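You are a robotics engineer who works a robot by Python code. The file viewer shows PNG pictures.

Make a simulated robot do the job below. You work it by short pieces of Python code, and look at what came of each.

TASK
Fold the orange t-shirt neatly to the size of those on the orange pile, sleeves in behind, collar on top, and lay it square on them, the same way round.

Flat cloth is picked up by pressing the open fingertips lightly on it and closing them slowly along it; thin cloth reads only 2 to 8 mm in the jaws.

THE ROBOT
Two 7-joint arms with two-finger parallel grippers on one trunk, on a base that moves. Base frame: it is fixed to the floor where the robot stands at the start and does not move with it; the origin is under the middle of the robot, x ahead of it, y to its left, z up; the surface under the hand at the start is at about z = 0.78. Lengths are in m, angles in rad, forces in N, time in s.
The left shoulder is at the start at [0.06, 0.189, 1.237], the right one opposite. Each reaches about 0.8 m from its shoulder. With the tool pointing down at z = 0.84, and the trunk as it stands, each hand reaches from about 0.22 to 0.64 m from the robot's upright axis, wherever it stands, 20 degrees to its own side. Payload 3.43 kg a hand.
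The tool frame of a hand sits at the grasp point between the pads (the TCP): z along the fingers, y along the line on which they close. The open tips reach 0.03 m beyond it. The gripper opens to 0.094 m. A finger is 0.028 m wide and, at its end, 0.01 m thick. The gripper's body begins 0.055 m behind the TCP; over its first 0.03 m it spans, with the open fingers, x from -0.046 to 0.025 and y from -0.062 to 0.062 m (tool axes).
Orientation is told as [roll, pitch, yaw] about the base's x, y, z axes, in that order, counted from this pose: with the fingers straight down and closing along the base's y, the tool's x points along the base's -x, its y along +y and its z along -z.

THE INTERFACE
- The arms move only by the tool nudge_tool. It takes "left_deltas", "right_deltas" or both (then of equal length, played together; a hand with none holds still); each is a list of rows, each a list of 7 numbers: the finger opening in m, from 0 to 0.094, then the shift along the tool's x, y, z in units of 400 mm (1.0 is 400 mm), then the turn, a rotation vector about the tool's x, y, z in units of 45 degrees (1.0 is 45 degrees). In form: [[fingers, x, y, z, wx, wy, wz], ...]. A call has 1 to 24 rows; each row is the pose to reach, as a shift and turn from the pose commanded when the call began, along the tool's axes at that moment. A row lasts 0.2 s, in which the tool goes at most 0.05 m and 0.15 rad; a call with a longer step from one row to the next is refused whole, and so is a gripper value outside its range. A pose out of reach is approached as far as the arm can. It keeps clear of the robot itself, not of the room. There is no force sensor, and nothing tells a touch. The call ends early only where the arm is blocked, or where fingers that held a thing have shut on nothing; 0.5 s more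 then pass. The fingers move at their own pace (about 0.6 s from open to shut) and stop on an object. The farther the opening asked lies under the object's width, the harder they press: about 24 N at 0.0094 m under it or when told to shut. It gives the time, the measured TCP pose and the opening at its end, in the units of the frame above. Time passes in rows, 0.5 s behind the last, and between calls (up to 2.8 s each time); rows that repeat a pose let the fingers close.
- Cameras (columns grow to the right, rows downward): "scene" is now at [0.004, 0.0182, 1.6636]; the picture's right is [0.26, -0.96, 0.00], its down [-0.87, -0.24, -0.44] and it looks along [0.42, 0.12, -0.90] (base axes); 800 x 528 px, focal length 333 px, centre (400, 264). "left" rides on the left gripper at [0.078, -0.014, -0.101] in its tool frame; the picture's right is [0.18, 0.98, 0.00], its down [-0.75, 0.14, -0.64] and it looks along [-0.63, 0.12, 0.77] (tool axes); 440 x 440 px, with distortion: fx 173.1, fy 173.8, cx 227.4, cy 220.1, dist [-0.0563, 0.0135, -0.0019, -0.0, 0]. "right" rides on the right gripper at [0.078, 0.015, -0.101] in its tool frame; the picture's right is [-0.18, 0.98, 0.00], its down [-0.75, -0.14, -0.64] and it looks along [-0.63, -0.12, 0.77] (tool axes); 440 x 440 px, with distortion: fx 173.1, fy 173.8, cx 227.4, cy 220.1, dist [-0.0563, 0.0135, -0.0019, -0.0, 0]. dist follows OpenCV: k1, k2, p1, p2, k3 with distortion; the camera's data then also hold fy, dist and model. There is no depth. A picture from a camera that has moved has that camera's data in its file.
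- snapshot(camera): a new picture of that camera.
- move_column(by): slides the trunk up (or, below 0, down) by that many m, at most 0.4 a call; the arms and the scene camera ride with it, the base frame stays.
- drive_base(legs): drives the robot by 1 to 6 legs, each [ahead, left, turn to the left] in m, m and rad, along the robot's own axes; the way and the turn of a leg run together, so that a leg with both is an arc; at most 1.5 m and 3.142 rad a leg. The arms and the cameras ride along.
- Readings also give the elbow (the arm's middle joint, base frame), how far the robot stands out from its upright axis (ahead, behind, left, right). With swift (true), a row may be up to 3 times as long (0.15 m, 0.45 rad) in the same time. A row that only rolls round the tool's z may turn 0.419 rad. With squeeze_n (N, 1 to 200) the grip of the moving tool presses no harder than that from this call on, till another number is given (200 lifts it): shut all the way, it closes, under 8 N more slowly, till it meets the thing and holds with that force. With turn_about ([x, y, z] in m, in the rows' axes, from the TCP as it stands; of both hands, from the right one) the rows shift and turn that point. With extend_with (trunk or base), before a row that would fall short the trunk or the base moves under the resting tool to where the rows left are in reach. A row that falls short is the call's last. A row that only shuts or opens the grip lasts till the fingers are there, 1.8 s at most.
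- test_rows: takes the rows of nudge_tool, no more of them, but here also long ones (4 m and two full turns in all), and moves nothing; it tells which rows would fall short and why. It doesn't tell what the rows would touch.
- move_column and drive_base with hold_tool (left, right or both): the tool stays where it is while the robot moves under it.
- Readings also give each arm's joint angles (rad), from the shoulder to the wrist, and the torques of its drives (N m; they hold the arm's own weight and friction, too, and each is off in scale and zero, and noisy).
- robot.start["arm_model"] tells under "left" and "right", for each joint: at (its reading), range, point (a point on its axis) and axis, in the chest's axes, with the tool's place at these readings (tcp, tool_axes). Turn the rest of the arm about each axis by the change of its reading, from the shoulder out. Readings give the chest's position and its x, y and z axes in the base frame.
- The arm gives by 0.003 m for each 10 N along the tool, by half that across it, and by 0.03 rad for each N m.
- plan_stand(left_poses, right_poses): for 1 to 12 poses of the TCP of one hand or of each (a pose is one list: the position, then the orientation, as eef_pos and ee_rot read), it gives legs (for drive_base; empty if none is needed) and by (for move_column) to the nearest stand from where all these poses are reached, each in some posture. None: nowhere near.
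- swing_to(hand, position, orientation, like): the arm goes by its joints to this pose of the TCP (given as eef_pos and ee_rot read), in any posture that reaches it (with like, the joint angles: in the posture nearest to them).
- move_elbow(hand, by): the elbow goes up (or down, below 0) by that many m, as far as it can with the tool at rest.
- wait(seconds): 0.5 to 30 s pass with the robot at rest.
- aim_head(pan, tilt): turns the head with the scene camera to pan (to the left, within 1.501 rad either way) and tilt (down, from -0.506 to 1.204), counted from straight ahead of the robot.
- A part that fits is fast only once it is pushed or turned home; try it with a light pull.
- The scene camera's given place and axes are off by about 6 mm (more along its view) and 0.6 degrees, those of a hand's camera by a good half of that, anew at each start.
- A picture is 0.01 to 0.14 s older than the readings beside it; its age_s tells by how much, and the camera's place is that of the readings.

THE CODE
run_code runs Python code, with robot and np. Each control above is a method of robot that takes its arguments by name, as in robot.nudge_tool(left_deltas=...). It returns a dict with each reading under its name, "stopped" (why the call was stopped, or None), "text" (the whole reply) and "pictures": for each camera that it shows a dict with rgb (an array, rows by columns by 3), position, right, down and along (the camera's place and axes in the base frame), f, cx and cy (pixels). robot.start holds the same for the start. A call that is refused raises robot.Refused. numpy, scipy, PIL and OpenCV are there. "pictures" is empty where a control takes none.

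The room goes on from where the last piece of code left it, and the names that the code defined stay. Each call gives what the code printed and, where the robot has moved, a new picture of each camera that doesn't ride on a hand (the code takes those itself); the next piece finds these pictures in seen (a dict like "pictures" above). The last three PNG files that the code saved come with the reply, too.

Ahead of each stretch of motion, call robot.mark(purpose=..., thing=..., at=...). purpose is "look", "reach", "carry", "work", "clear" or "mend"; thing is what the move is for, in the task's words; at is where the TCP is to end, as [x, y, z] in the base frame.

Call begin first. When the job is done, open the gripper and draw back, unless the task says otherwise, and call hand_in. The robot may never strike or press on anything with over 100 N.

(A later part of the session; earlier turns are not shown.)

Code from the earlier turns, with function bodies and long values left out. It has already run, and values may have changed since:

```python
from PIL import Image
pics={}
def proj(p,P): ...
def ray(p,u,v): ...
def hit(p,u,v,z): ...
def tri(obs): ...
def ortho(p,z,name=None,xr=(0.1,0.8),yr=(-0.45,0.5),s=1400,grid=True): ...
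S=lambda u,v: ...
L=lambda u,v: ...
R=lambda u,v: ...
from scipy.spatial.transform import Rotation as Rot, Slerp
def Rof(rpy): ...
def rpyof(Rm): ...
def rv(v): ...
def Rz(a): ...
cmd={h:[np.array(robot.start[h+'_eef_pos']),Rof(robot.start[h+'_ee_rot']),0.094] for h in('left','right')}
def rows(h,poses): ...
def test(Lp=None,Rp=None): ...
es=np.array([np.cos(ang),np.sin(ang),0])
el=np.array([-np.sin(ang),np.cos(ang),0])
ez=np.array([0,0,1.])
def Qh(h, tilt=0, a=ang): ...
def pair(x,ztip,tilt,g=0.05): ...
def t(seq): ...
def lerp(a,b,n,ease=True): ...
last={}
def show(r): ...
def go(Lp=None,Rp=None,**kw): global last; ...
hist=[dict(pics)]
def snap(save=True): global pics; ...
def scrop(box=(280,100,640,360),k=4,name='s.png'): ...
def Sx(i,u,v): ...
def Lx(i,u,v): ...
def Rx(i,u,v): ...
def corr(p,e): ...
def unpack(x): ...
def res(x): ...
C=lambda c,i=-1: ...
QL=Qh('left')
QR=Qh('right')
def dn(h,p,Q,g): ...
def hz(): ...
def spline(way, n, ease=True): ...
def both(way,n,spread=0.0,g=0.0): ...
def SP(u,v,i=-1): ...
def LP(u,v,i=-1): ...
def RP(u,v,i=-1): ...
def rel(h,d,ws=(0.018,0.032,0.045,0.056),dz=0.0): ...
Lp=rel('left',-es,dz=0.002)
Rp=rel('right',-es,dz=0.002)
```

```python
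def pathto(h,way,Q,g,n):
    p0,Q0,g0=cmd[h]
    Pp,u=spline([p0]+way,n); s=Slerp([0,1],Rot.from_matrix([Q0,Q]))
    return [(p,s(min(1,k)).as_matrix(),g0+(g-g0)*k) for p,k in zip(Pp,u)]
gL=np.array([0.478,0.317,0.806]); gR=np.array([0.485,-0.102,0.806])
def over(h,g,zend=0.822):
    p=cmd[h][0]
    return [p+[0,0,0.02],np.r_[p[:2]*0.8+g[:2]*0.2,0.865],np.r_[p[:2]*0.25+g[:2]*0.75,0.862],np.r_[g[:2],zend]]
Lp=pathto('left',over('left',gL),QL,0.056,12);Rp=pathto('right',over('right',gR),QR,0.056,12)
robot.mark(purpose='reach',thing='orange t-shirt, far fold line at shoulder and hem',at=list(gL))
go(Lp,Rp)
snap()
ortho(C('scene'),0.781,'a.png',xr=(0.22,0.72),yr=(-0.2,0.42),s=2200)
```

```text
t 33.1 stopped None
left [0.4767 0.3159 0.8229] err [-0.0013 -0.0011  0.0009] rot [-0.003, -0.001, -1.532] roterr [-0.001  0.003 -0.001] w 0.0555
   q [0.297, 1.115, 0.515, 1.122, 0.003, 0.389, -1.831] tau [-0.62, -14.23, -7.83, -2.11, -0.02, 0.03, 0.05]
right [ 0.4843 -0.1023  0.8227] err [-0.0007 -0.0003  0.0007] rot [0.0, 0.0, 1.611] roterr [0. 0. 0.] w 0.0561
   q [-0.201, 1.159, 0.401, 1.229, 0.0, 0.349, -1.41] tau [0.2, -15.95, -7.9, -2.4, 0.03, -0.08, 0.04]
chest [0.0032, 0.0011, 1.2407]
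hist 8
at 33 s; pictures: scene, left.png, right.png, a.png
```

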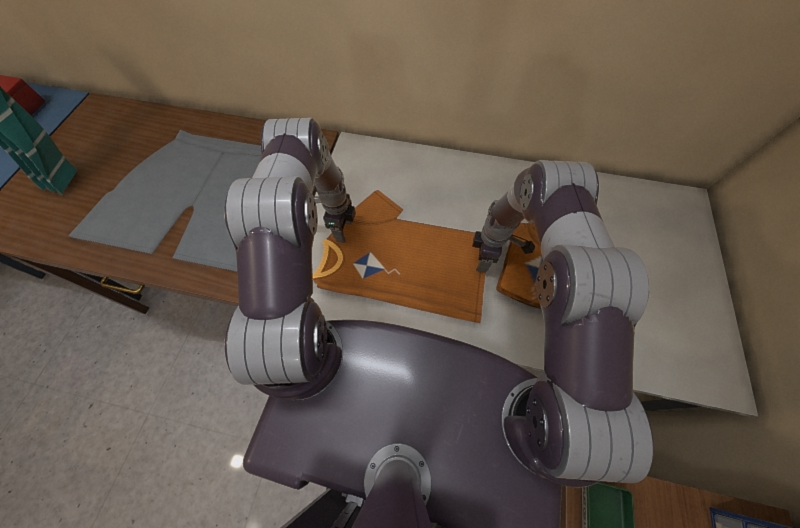

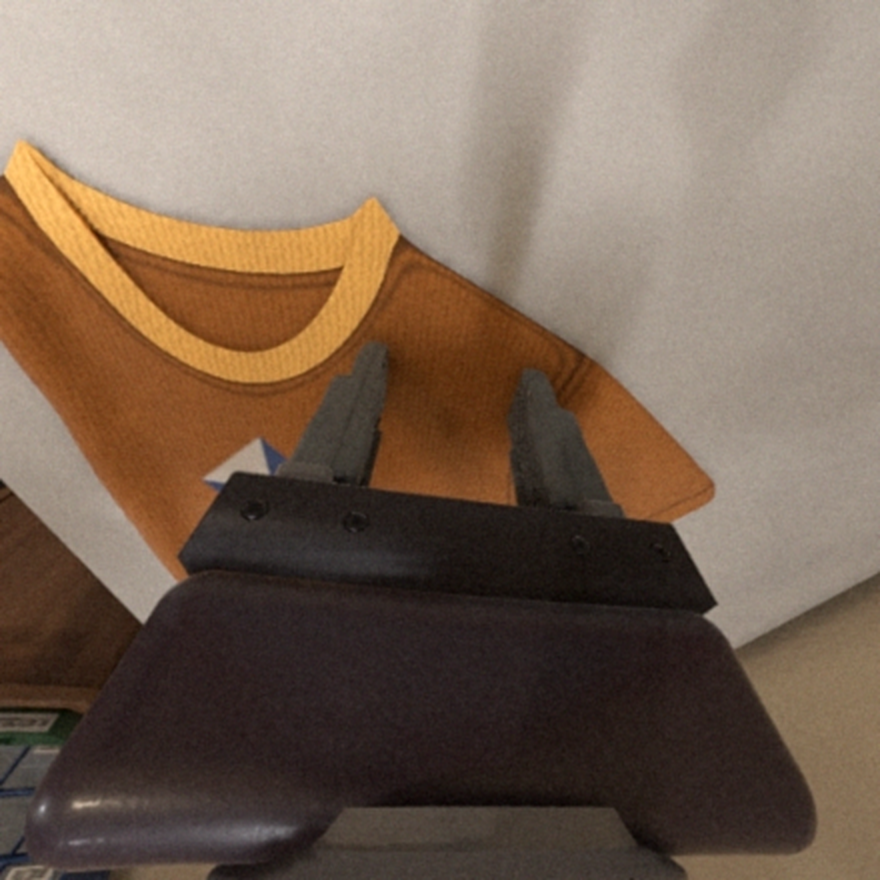

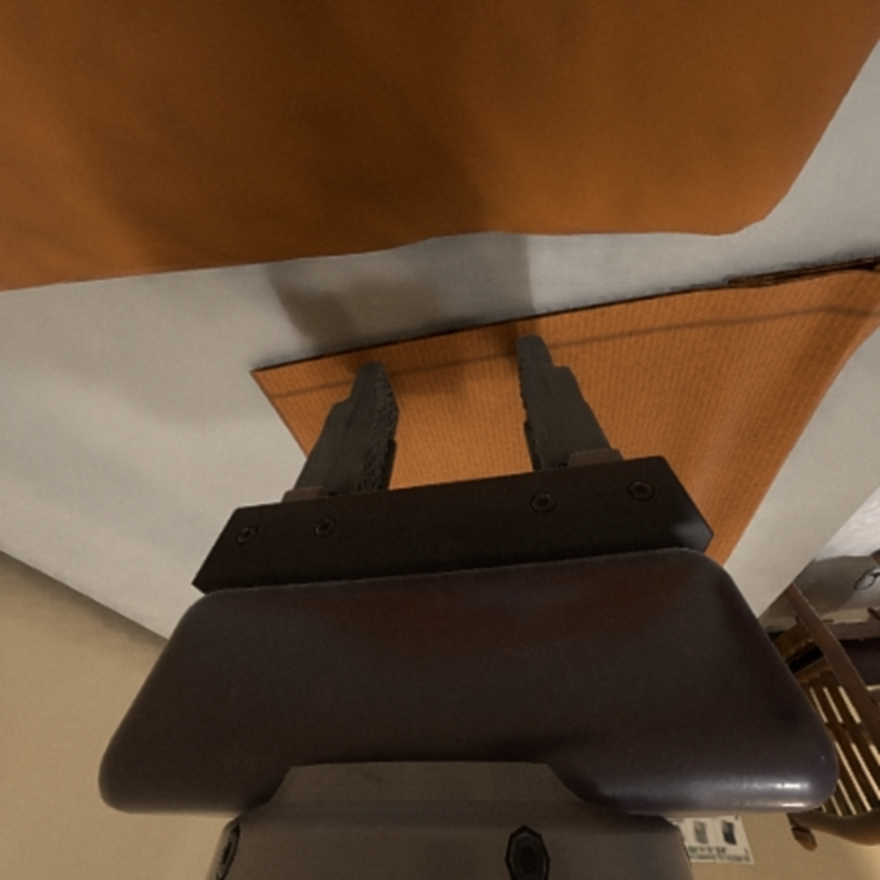

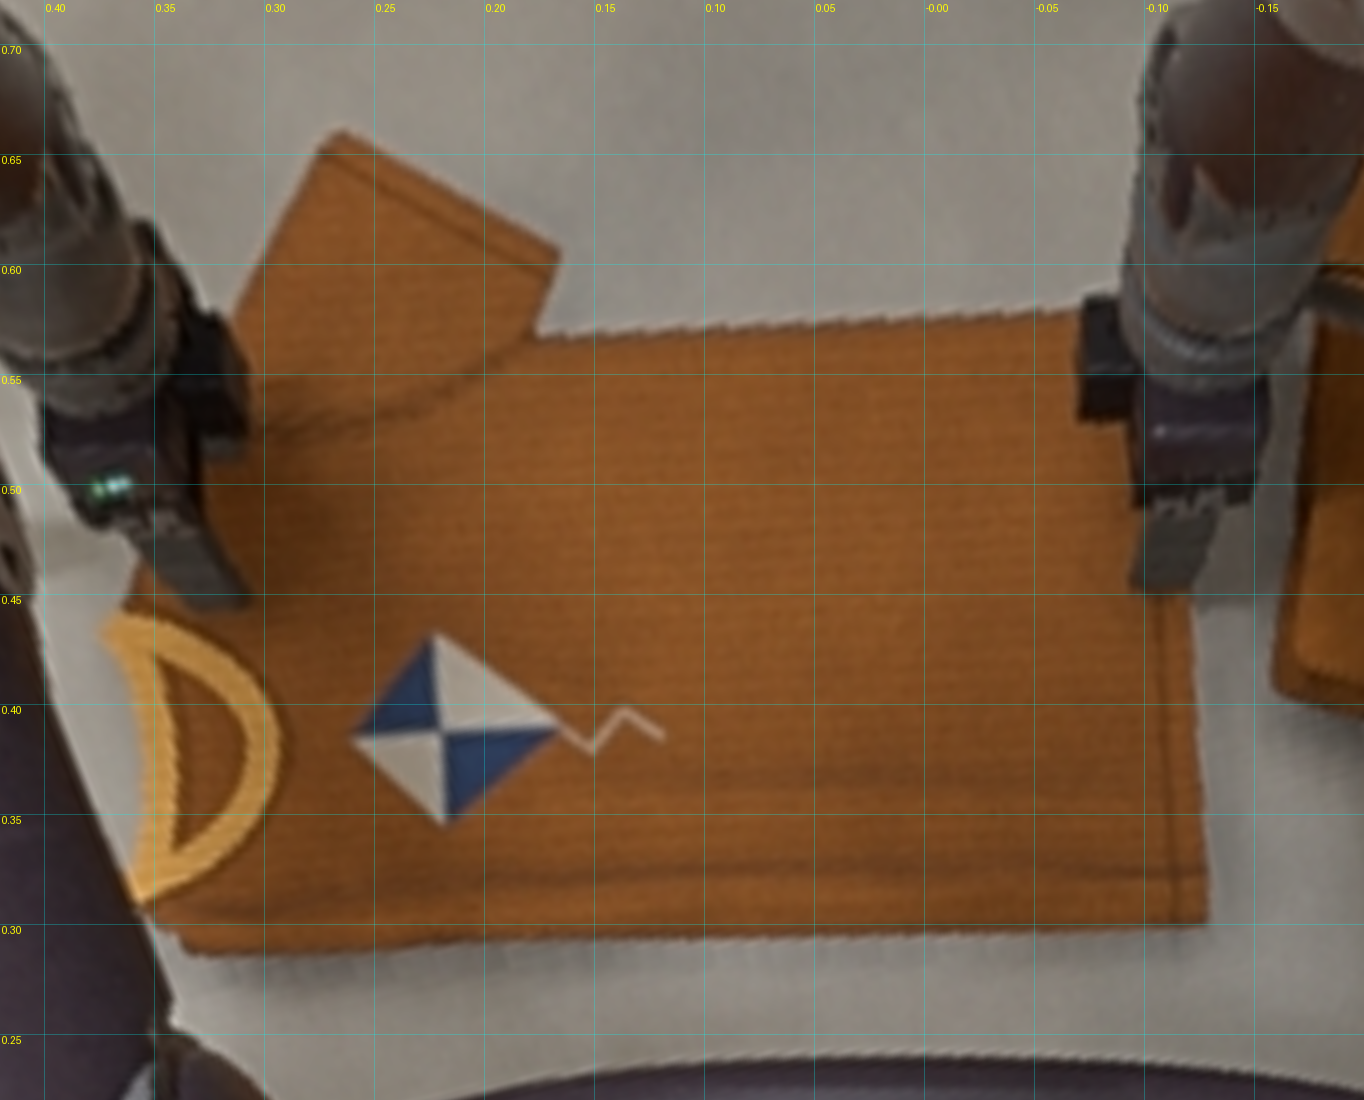

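```python
print(hit(*RP(251,371),0.779),hit(*RP(728,281),0.779))
gL=np.array([0.478,0.317,0.806]); gR=np.array([0.487,-0.102,0.806])
go(lerp(cmd['left'],(gL,QL,0.056),4,False),lerp(cmd['right'],(gR,QR,0.056),4,False))
def pinch(h,d,w0=0.056,n=11,wend=0.012):
    p,Q,_=cmd[h]; out=[]
    for w in np.linspace(w0,wend,n+1)[1:]: out.append((p+d*(w0-w)/2,Q,w))
    out.append((p+d*(w0-0.007)/2,Q,0.0)); out.append((p+d*(w0-0.007)/2,Q,0.0))
    return out
zl=last['left_eef_pos'][2]-gL[2]; zr=last['right_eef_pos'][2]-gR[2]
if 0.0022<zl<0.006 and 0.0022<zr<0.006:
    Lp=pinch('left',-es);Rp=pinch('right',-es)
    robot.mark(purpose='work',thing='orange t-shirt: pinch the far fold line',at=list(Lp[-1][0]))
    go(Lp,Rp)
snap(False);hz();scrop()
```

```text
[ 0.58199074 -0.1150473   0.779     ] [ 0.36529266 -0.12529614  0.779     ]
t 34.3 stopped None
left [0.4765 0.3167 0.8092] err [-0.0015 -0.0003  0.0032] rot [-0.002, -0.001, -1.531] roterr [-0.001  0.002 -0.   ] w 0.0555
   q [0.297, 1.169, 0.504, 1.08, 0.002, 0.387, -1.831] tau [0.38, -11.77, -6.95, -1.68, -0.01, 0.06, -0.04]
right [ 0.4861 -0.1024  0.809 ] err [-0.0009 -0.0004  0.003 ] rot [0.002, 0.0, 1.611] roterr [-0.     0.002  0.   ] w 0.0562
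   q [-0.199, 1.216, 0.389, 1.178, -0.002, 0.358, -1.41] tau [1.36, -13.53, -7.29, -2.57, 0.08, -0.48, -0.09]
chest [0.0014, 0.0006, 1.241]
t 37.3 stopped None
left [0.4531 0.3158 0.8096] err [-0.0004 -0.0002  0.0036] rot [0.001, 0.001, -1.526] roterr [ 0.001 -0.001  0.005] w 0.005
   q [0.312, 1.101, 0.567, 1.166, -0.003, 0.304, -1.834] tau [0.41, -10.67, -5.95, -1.03, -0.08, 0.32, 0.0]
right [ 0.4642 -0.1037  0.8093] err [ 0.0017 -0.0007  0.0033] rot [-0.007, 0.004, 1.609] roterr [-0.004 -0.007 -0.002] w 0.0048
   q [-0.209, 1.152, 0.447, 1.267, -0.016, 0.267, -1.384] tau [0.34, -12.35, -5.92, -0.56, 0.04, 0.13, 0.04]
chest [0.0019, 0.0008, 1.2408]
hist 9
at 37 s; pictures: scene, hz.png, s.png
```

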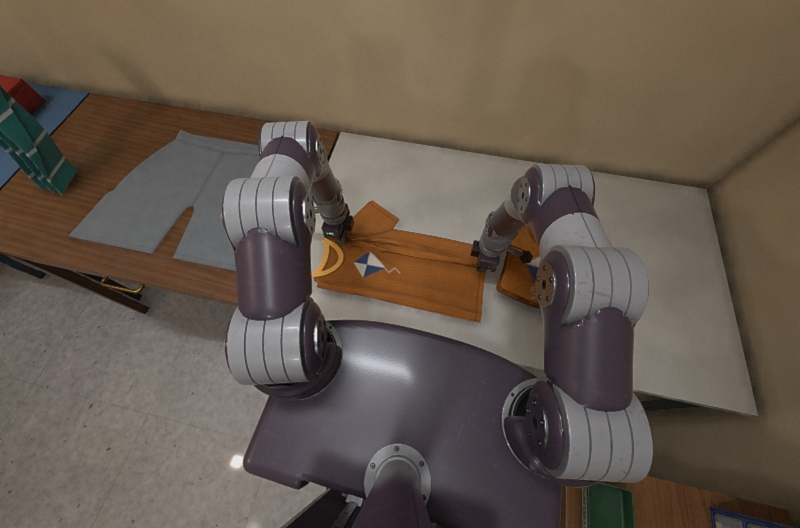

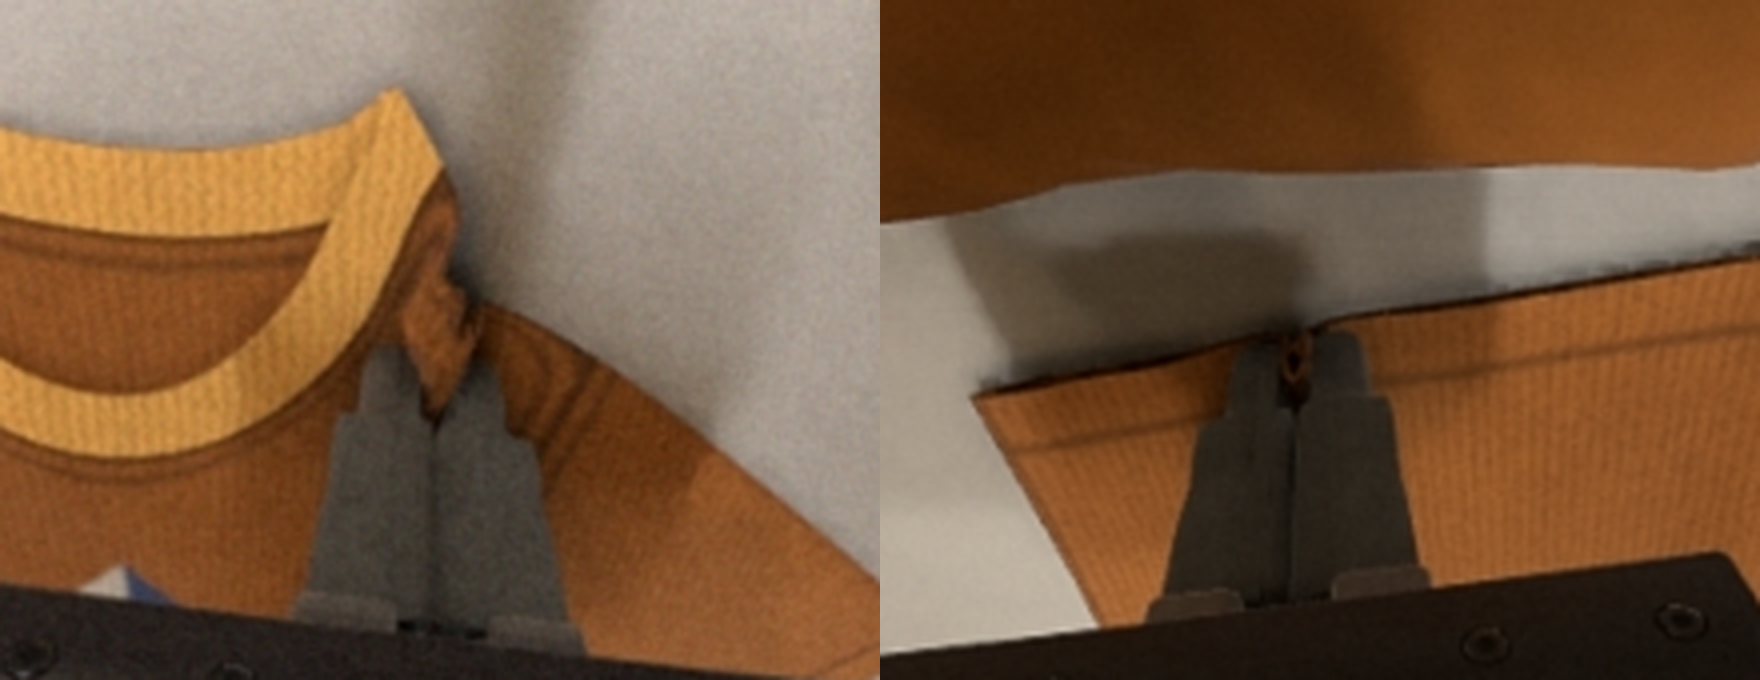

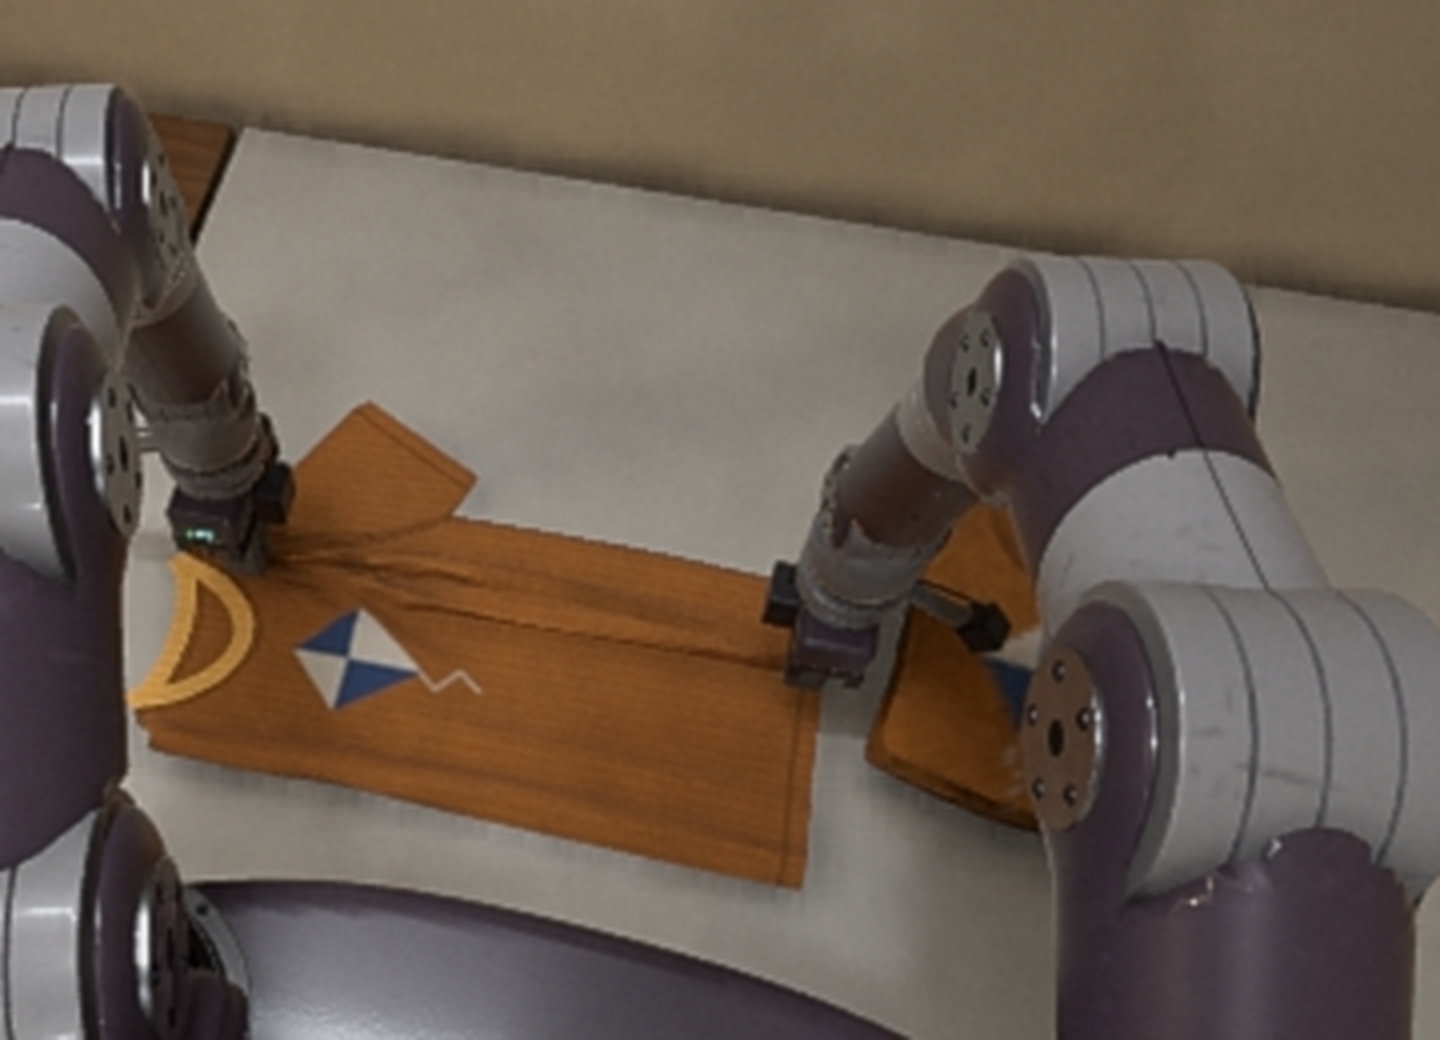

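```python
print(hit(C('right'),120+(974-880)/4-0.4,90+398/4-0.4,0.779))
a=Image.fromarray(pics['right']['rgb']).crop((195,155,255,205)).resize((840,700),Image.BICUBIC)
b=Image.fromarray(hist[4]['right']['rgb']).crop((195,155,255,205)).resize((840,700),Image.BICUBIC)
I=Image.new('RGB',(1680,700)); I.paste(a,(0,0)); I.paste(b,(840,0)); I=I.point(lambda v:int(255*(v/255)**0.6)); I.save('a.png')
tipL0=cmd['left'][0]-0.03*ez; tipR0=cmd['right'][0]-0.03*ez
def tippath(way,tilts,n,spread=(0.002,0.002)):
    # way: (s,h) offsets of the fingertips from the pinch spot; tilt per waypoint
    W=[[a,0,b] for a,b in way]; Pp,u=spline(W,n)
    d=np.r_[0,np.cumsum(np.linalg.norm(np.diff(np.array(W),axis=0),axis=1))]; tl=np.interp(u,d/d[-1],tilts)
    out={}
    for h,t0,sg in(('left',tipL0,1),('right',tipR0,-1)):
        out[h]=[]
        for p,k,tt in zip(Pp,u,tl):
            Q=Qh(h,tt); sp=spread[0]+(spread[1]-spread[0])*min(1,3*k)
            out[h].append((t0+p[0]*es+p[2]*ez+sg*el*sp-0.03*Q[:,2],Q,0.0))
    return out['left'],out['right']
up=tippath([(0,0),(-0.010,0.028),(-0.07,0.10),(-0.152,0.175)],[0,0,0,0],14,(0,0.002))
dnp=tippath([(-0.152,0.175),(-0.145,0.15),(-0.11,0.11),(-0.078,0.078),(-0.035,0.052),(0.003,0.022)],[0,-5,-12,-15,-15,-15],10)
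test(up[0]+dnp[0],up[1]+dnp[1])
```

```text
[ 0.53789213 -0.11625335  0.779     ]
every row is in reach
at 37 s; pictures: scene, a.png
```

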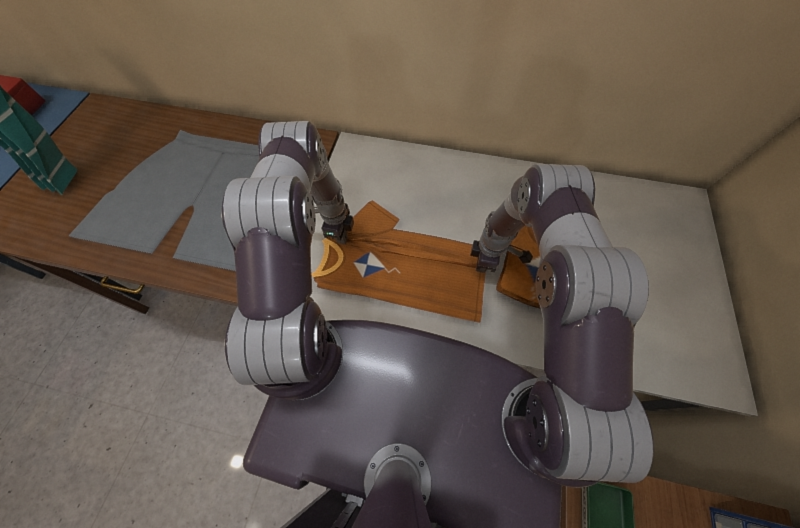

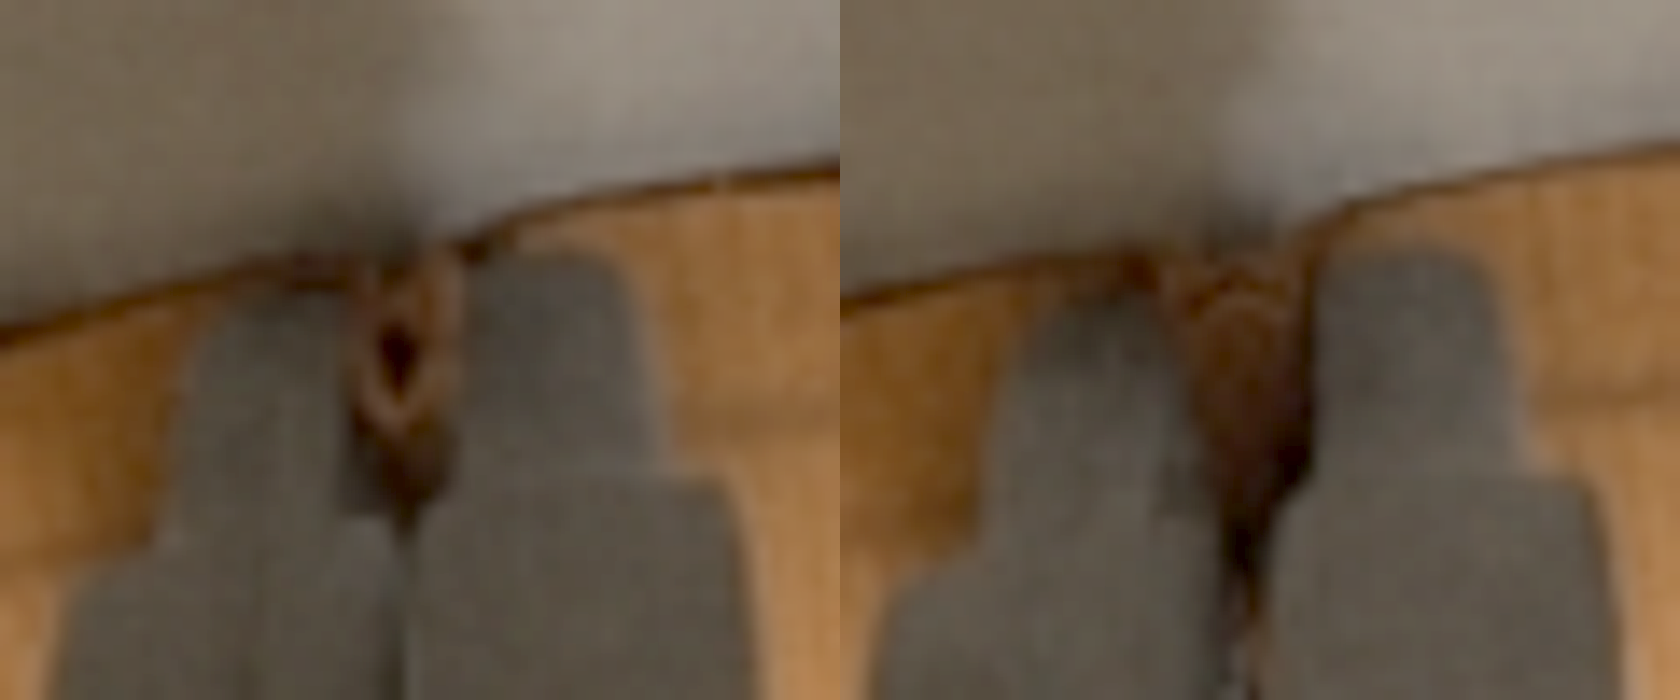

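```python
robot.mark(purpose='work',thing='orange t-shirt: lift the far fold line',at=list(up[0][-1][0]))
go(*up)
snap();scrop(box=(280,160,600,400))
```

```text
t 40.5 stopped None
left [0.3003 0.311  0.9822] err [-0.0013 -0.0009  0.0012] rot [-0.003, 0.002, -1.527] roterr [0.002 0.003 0.004] w 0.0048
   q [0.468, 0.258, 0.749, 1.983, -0.019, 0.154, -1.976] tau [0.49, -8.03, -7.18, -1.51, 0.0, 0.14, 0.0]
right [ 0.3098 -0.1116  0.9815] err [-0.0009 -0.0005  0.0005] rot [-0.004, 0.004, 1.609] roterr [-0.004 -0.004 -0.002] w 0.0048
   q [-0.302, 0.326, 0.639, 2.089, -0.051, 0.086, -1.258] tau [1.0, -8.87, -7.09, -0.99, 0.08, -0.06, -0.01]
chest [0.001, 0.0008, 1.2407]
hist 10
at 40 s; pictures: scene, left.png, right.png, s.png
```

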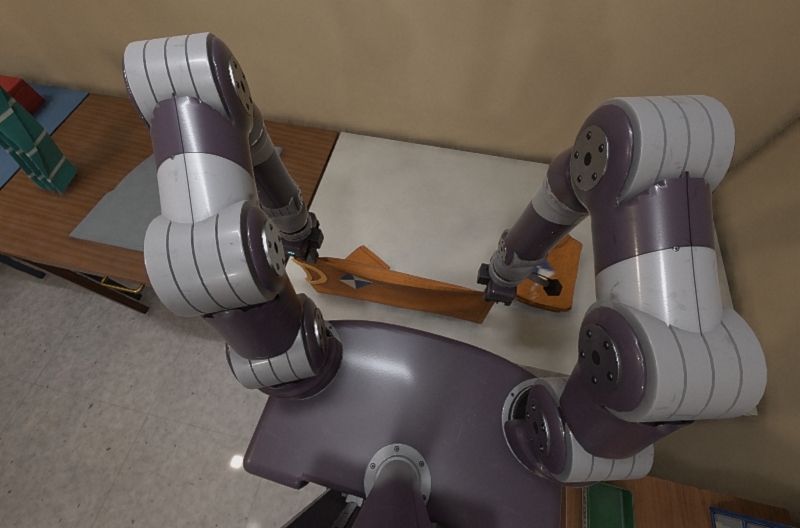

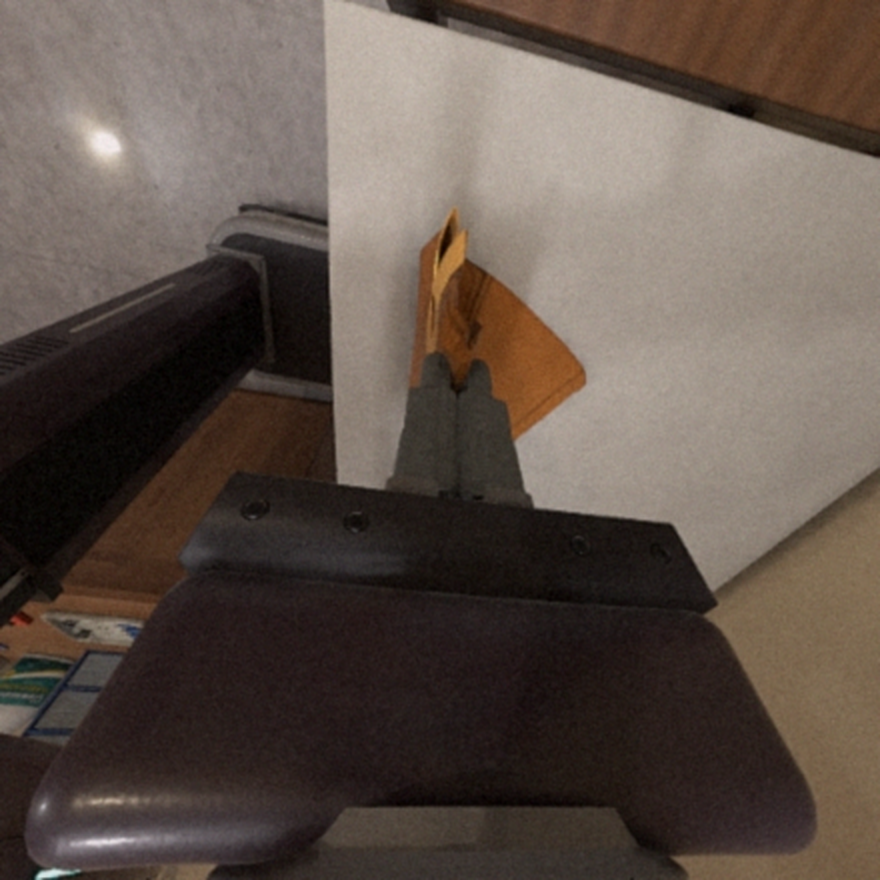

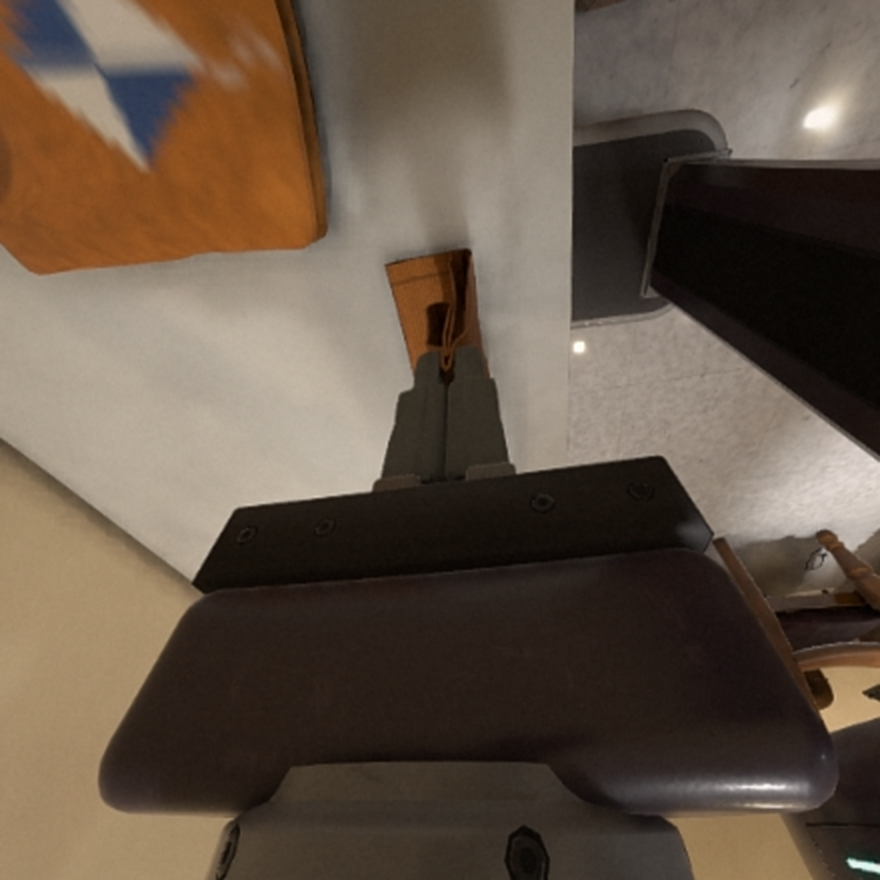

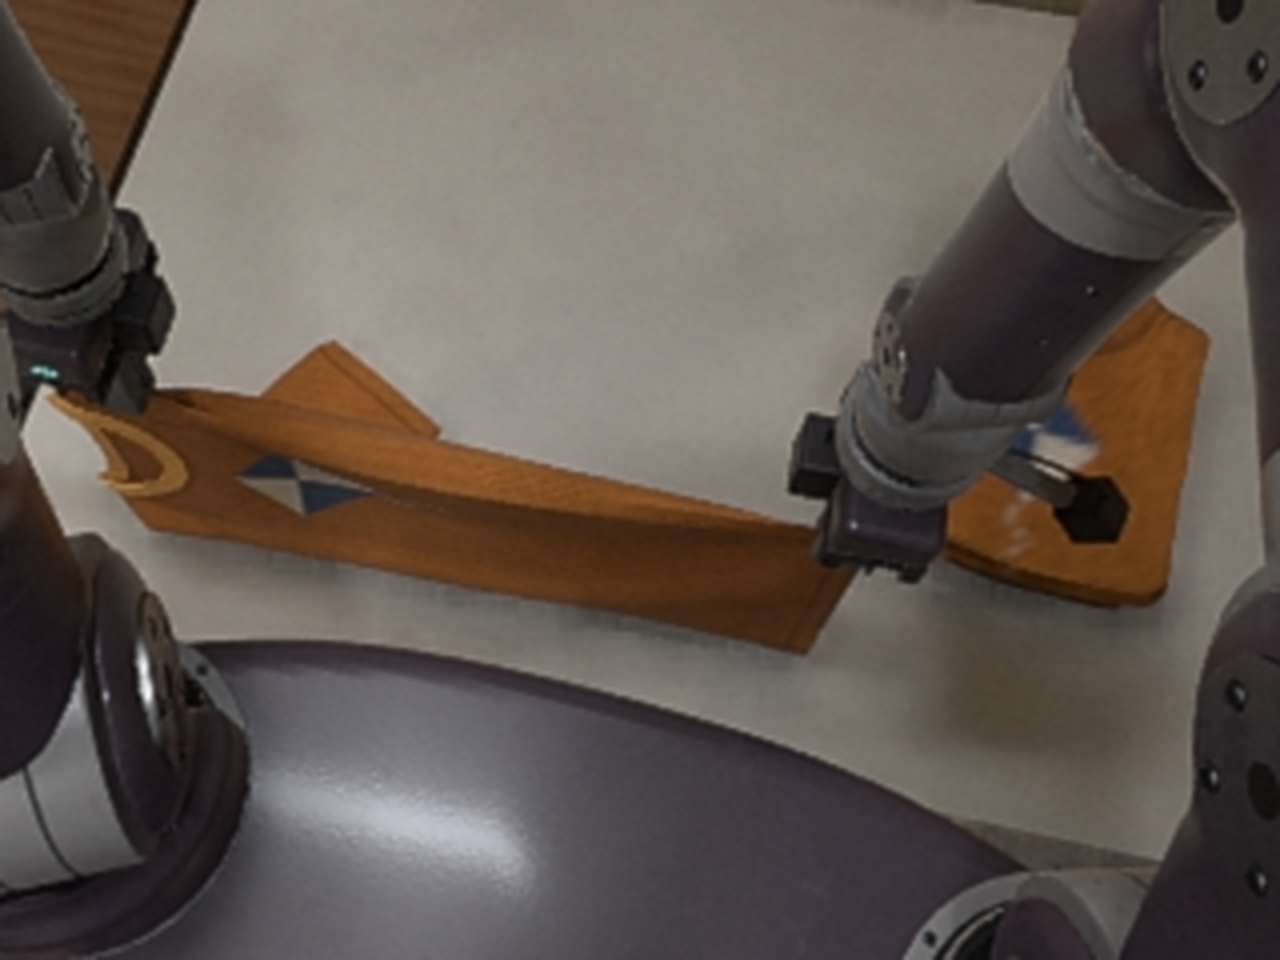

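```python
def SP2(u,v,i=-1,x0=280,y0=160): return (C('scene',i),x0+u/4-0.375,y0+v/4-0.375)
print(tri([SP2(334,341),LP(586,378)]), hit(*SP2(334,341),0.779),hit(*SP2(440,432),0.779))
print('hinge',hit(*SP2(807,654),0.779),hit(*SP2(155,530),0.779),hit(*RP(470,249),0.779),'flap tip',hit(*RP(386,264),0.779))
a=Image.fromarray(pics['left']['rgb']).crop((185,95,305,225)).resize((840,910),Image.BICUBIC)
b=Image.fromarray(pics['right']['rgb']).crop((165,95,285,225)).resize((840,910),Image.BICUBIC)
I=Image.new('RGB',(1680,910)); I.paste(a,(0,0)); I.paste(b,(840,0)); I=I.point(lambda v:int(255*(v/255)**0.7)); I.save('a.png')
for z in (0.80,0.85,0.9): print(z,proj(C('left'),[0.31,0.25,z])*2,proj(C('left'),[0.34,0.25,z])*2)
```

```text
(array([0.44968896, 0.24907194, 0.77973564]), [array([0., 0.]), array([-0., -0.])]) [0.45000411 0.24925818 0.779     ] [0.39680555 0.15124983 0.779     ]
hinge [ 0.29921147 -0.133801    0.779     ] [0.27204231 0.32616472 0.779     ] [ 0.29503565 -0.1288849   0.779     ] flap tip [ 0.36452698 -0.12824882  0.779     ]
0.8 [448.69135657 356.52144878] [481.3232495  363.39187392]
0.85 [448.11105155 385.62339183] [485.43593848 393.02481446]
0.9 [447.34116629 424.68949342] [490.88048726 432.57980671]
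at 40 s; pictures: a.png
```

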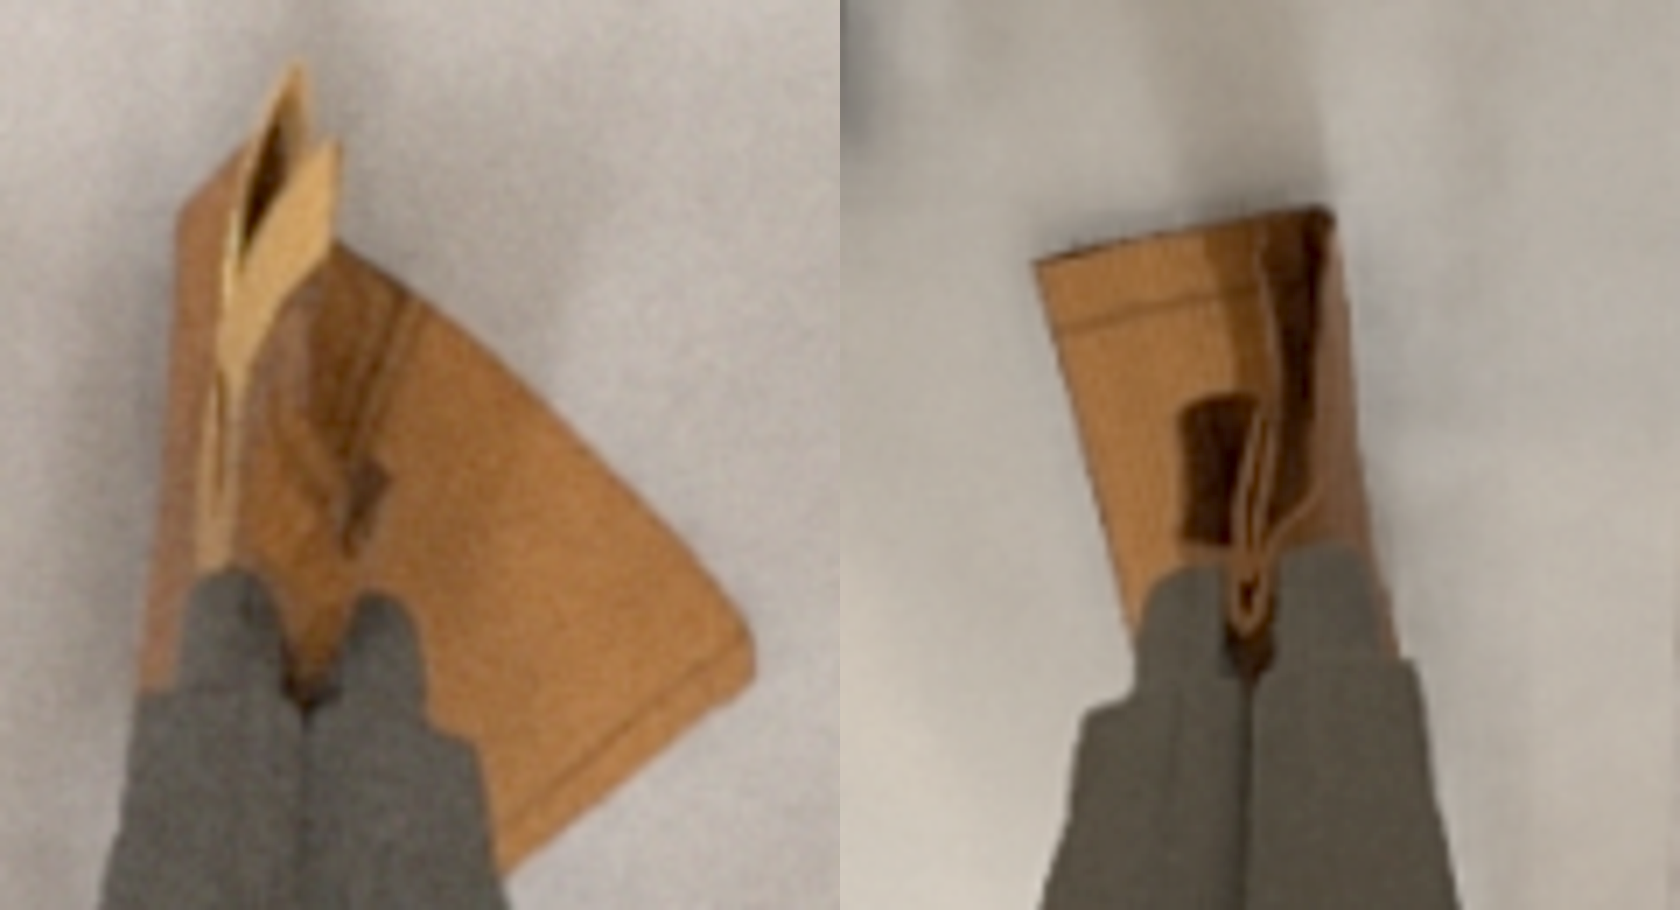

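```python
up2=tippath([(-0.152,0.175),(-0.165,0.182),(-0.176,0.184)],[0,-8,-16],5)
test(*up2)
go(*up2)
snap()
a=Image.fromarray(pics['left']['rgb']).crop((165,95,305,225)).resize((840,780),Image.BICUBIC)
b=Image.fromarray(pics['right']['rgb']).crop((145,95,285,225)).resize((840,780),Image.BICUBIC)
I=Image.new('RGB',(1680,780)); I.paste(a,(0,0)); I.paste(b,(840,0)); I=I.point(lambda v:int(255*(v/255)**0.7)); I.save('a.png')
scrop(box=(280,160,600,400))
for z in (0.80,0.85): print(z,[np.round((proj(C('left'),[x,0.26,z])-[165,95])*6) for x in(0.28,0.30,0.32)])
```

```text
every row is in reach
t 43.0 stopped None
left [0.2849 0.3104 0.9902] err [-0.0009 -0.0009  0.0014] rot [-0.283, -0.003, -1.527] roterr [-0.003  0.004  0.004] w 0.0048
   q [0.417, 0.353, 0.672, 1.878, -0.202, 0.51, -1.754] tau [0.32, -9.03, -6.97, -1.28, -0.06, 0.32, -0.01]
right [ 0.2947 -0.1119  0.9897] err [-0.0003 -0.0002  0.0009] rot [0.279, -0.003, 1.611] roterr [ 0.003 -0.     0.   ] w 0.0047
   q [-0.262, 0.426, 0.543, 1.99, 0.145, 0.459, -1.487] tau [0.48, -10.62, -6.52, -0.88, 0.02, 0.27, 0.04]
chest [0.0016, 0.0009, 1.2407]
hist 11
0.8 [array([493., 481.]), array([557., 503.]), array([622., 525.])]
0.85 [array([459., 554.]), array([532., 580.]), array([606., 606.])]
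at 43 s; pictures: scene, right.png, a.png, s.png
```

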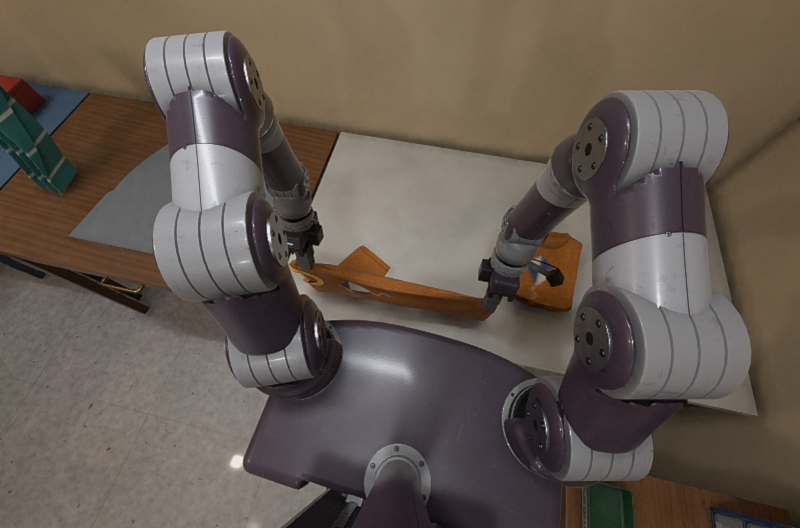

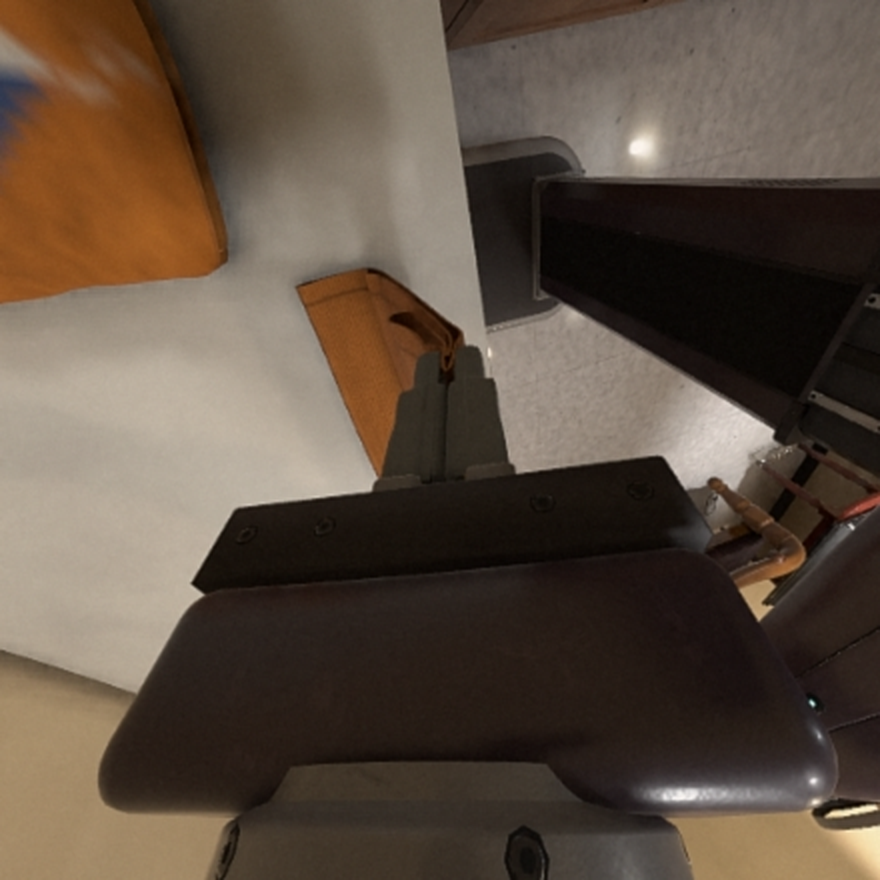

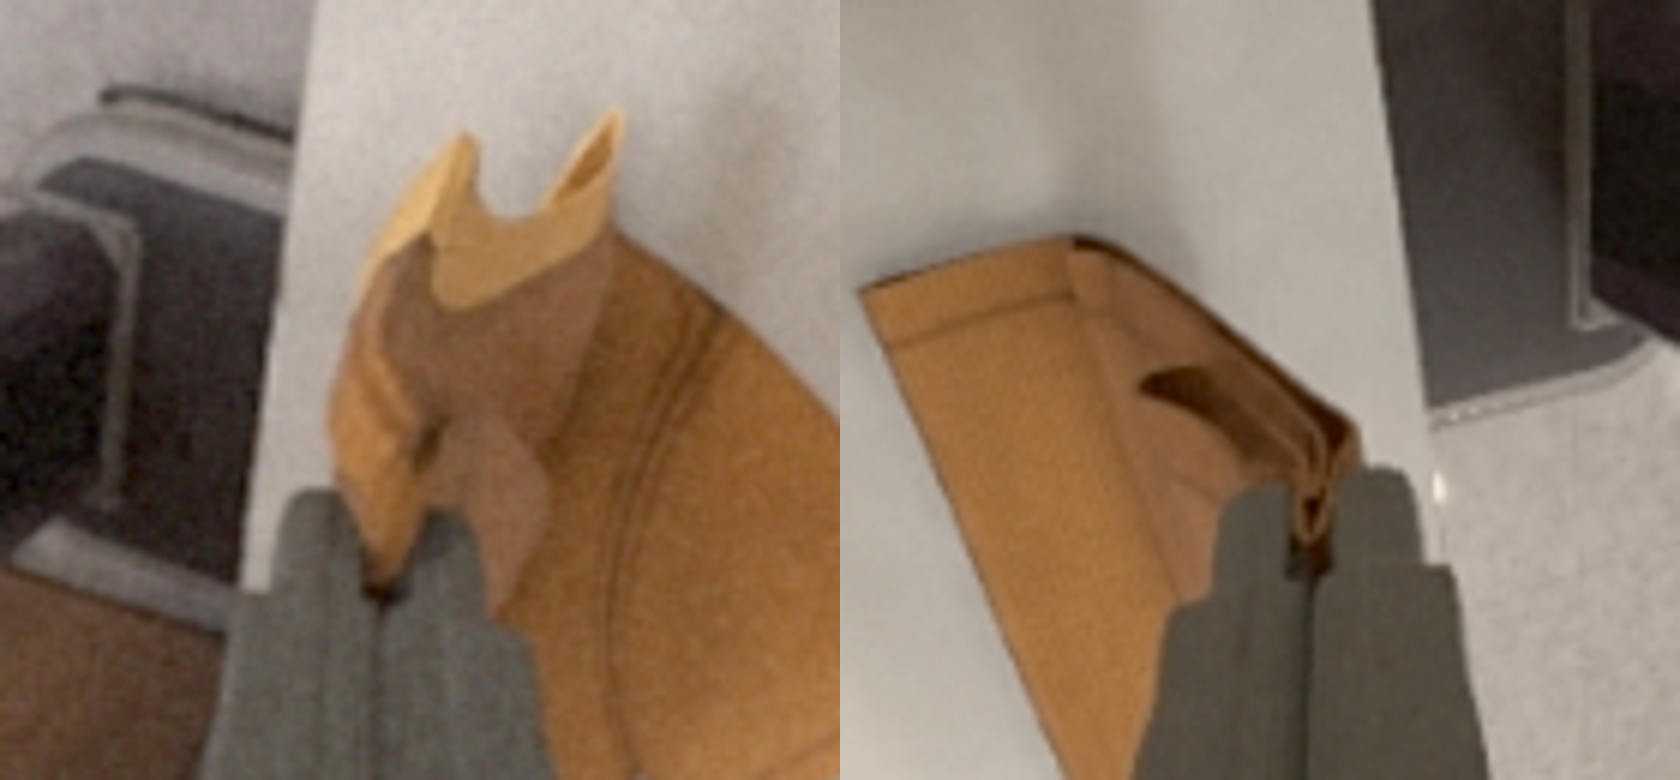

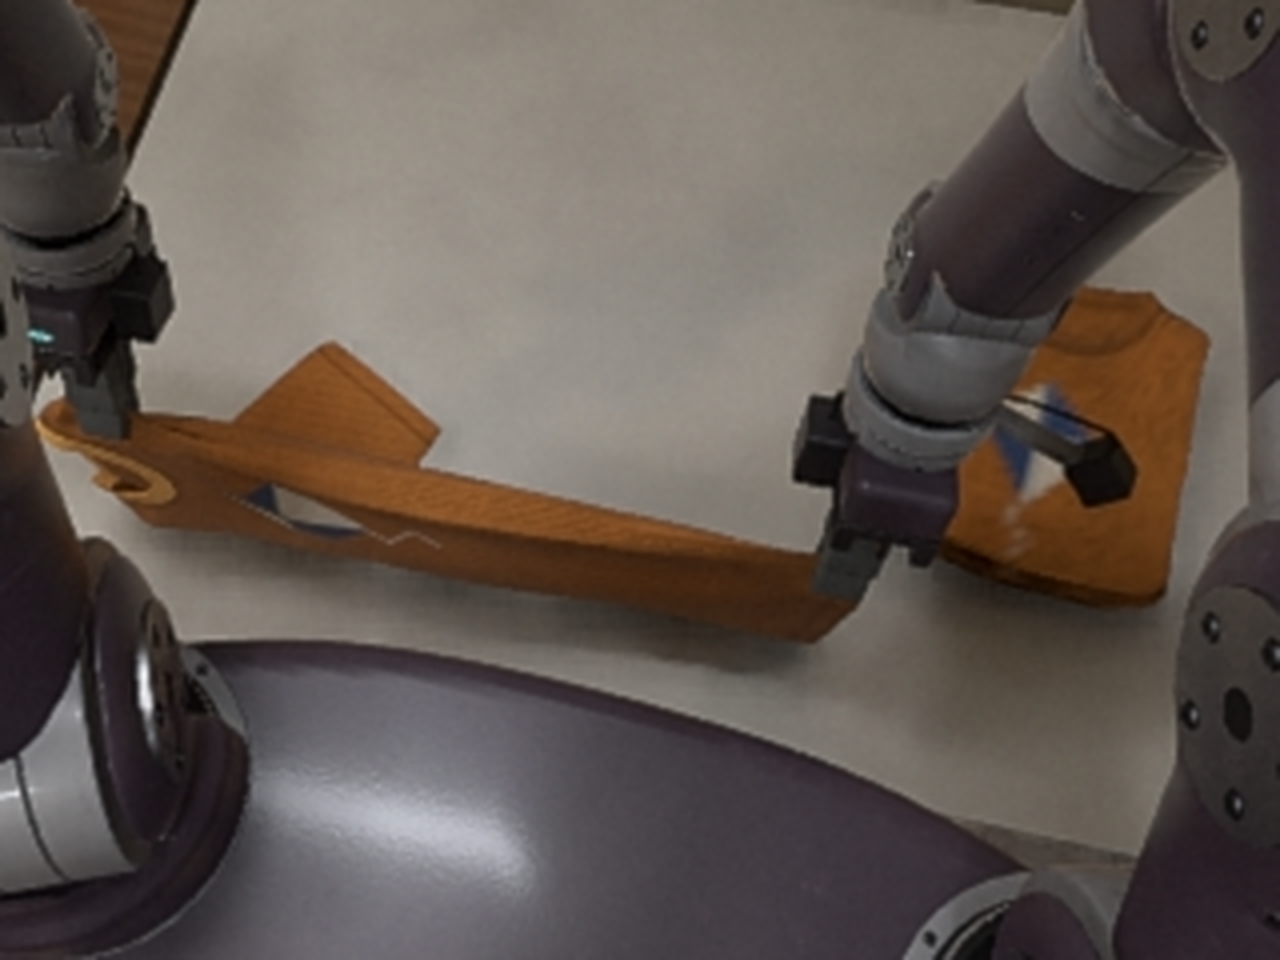

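```python
dnp=tippath([(-0.176,0.184),(-0.162,0.165),(-0.135,0.148),(-0.10,0.112),(-0.068,0.076),(-0.035,0.052),(-0.005,0.028),(0.010,0.016)],[-16]*8,22)
test(*dnp)
robot.mark(purpose='work',thing='orange t-shirt: fold the far side and sleeve under',at=list(dnp[0][-1][0]))
go(*dnp)
snap();ortho(C('scene'),0.785,'a.png',xr=(0.22,0.6),yr=(-0.2,0.42),s=2200)
```

```text
every row is in reach
t 48.8 stopped None
left [0.4707 0.3179 0.8216] err [-0.001  -0.0008  0.0008] rot [-0.281, -0.003, -1.527] roterr [-0.003  0.002  0.004] w 0.0048
   q [0.276, 1.325, 0.342, 0.909, -0.082, 0.84, -1.742] tau [0.51, -15.28, -8.27, -2.63, -0.1, 0.3, -0.01]
right [ 0.4803 -0.1049  0.821 ] err [-0.0006 -0.0007  0.0002] rot [0.279, -0.003, 1.611] roterr [ 0.003 -0.     0.   ] w 0.0047
   q [-0.176, 1.356, 0.253, 0.99, 0.056, 0.815, -1.478] tau [0.72, -16.94, -8.37, -2.73, 0.0, 0.35, -0.06]
chest [0.0036, 0.0009, 1.2406]
hist 12
at 49 s; pictures: scene, left.png, right.png, a.png
```

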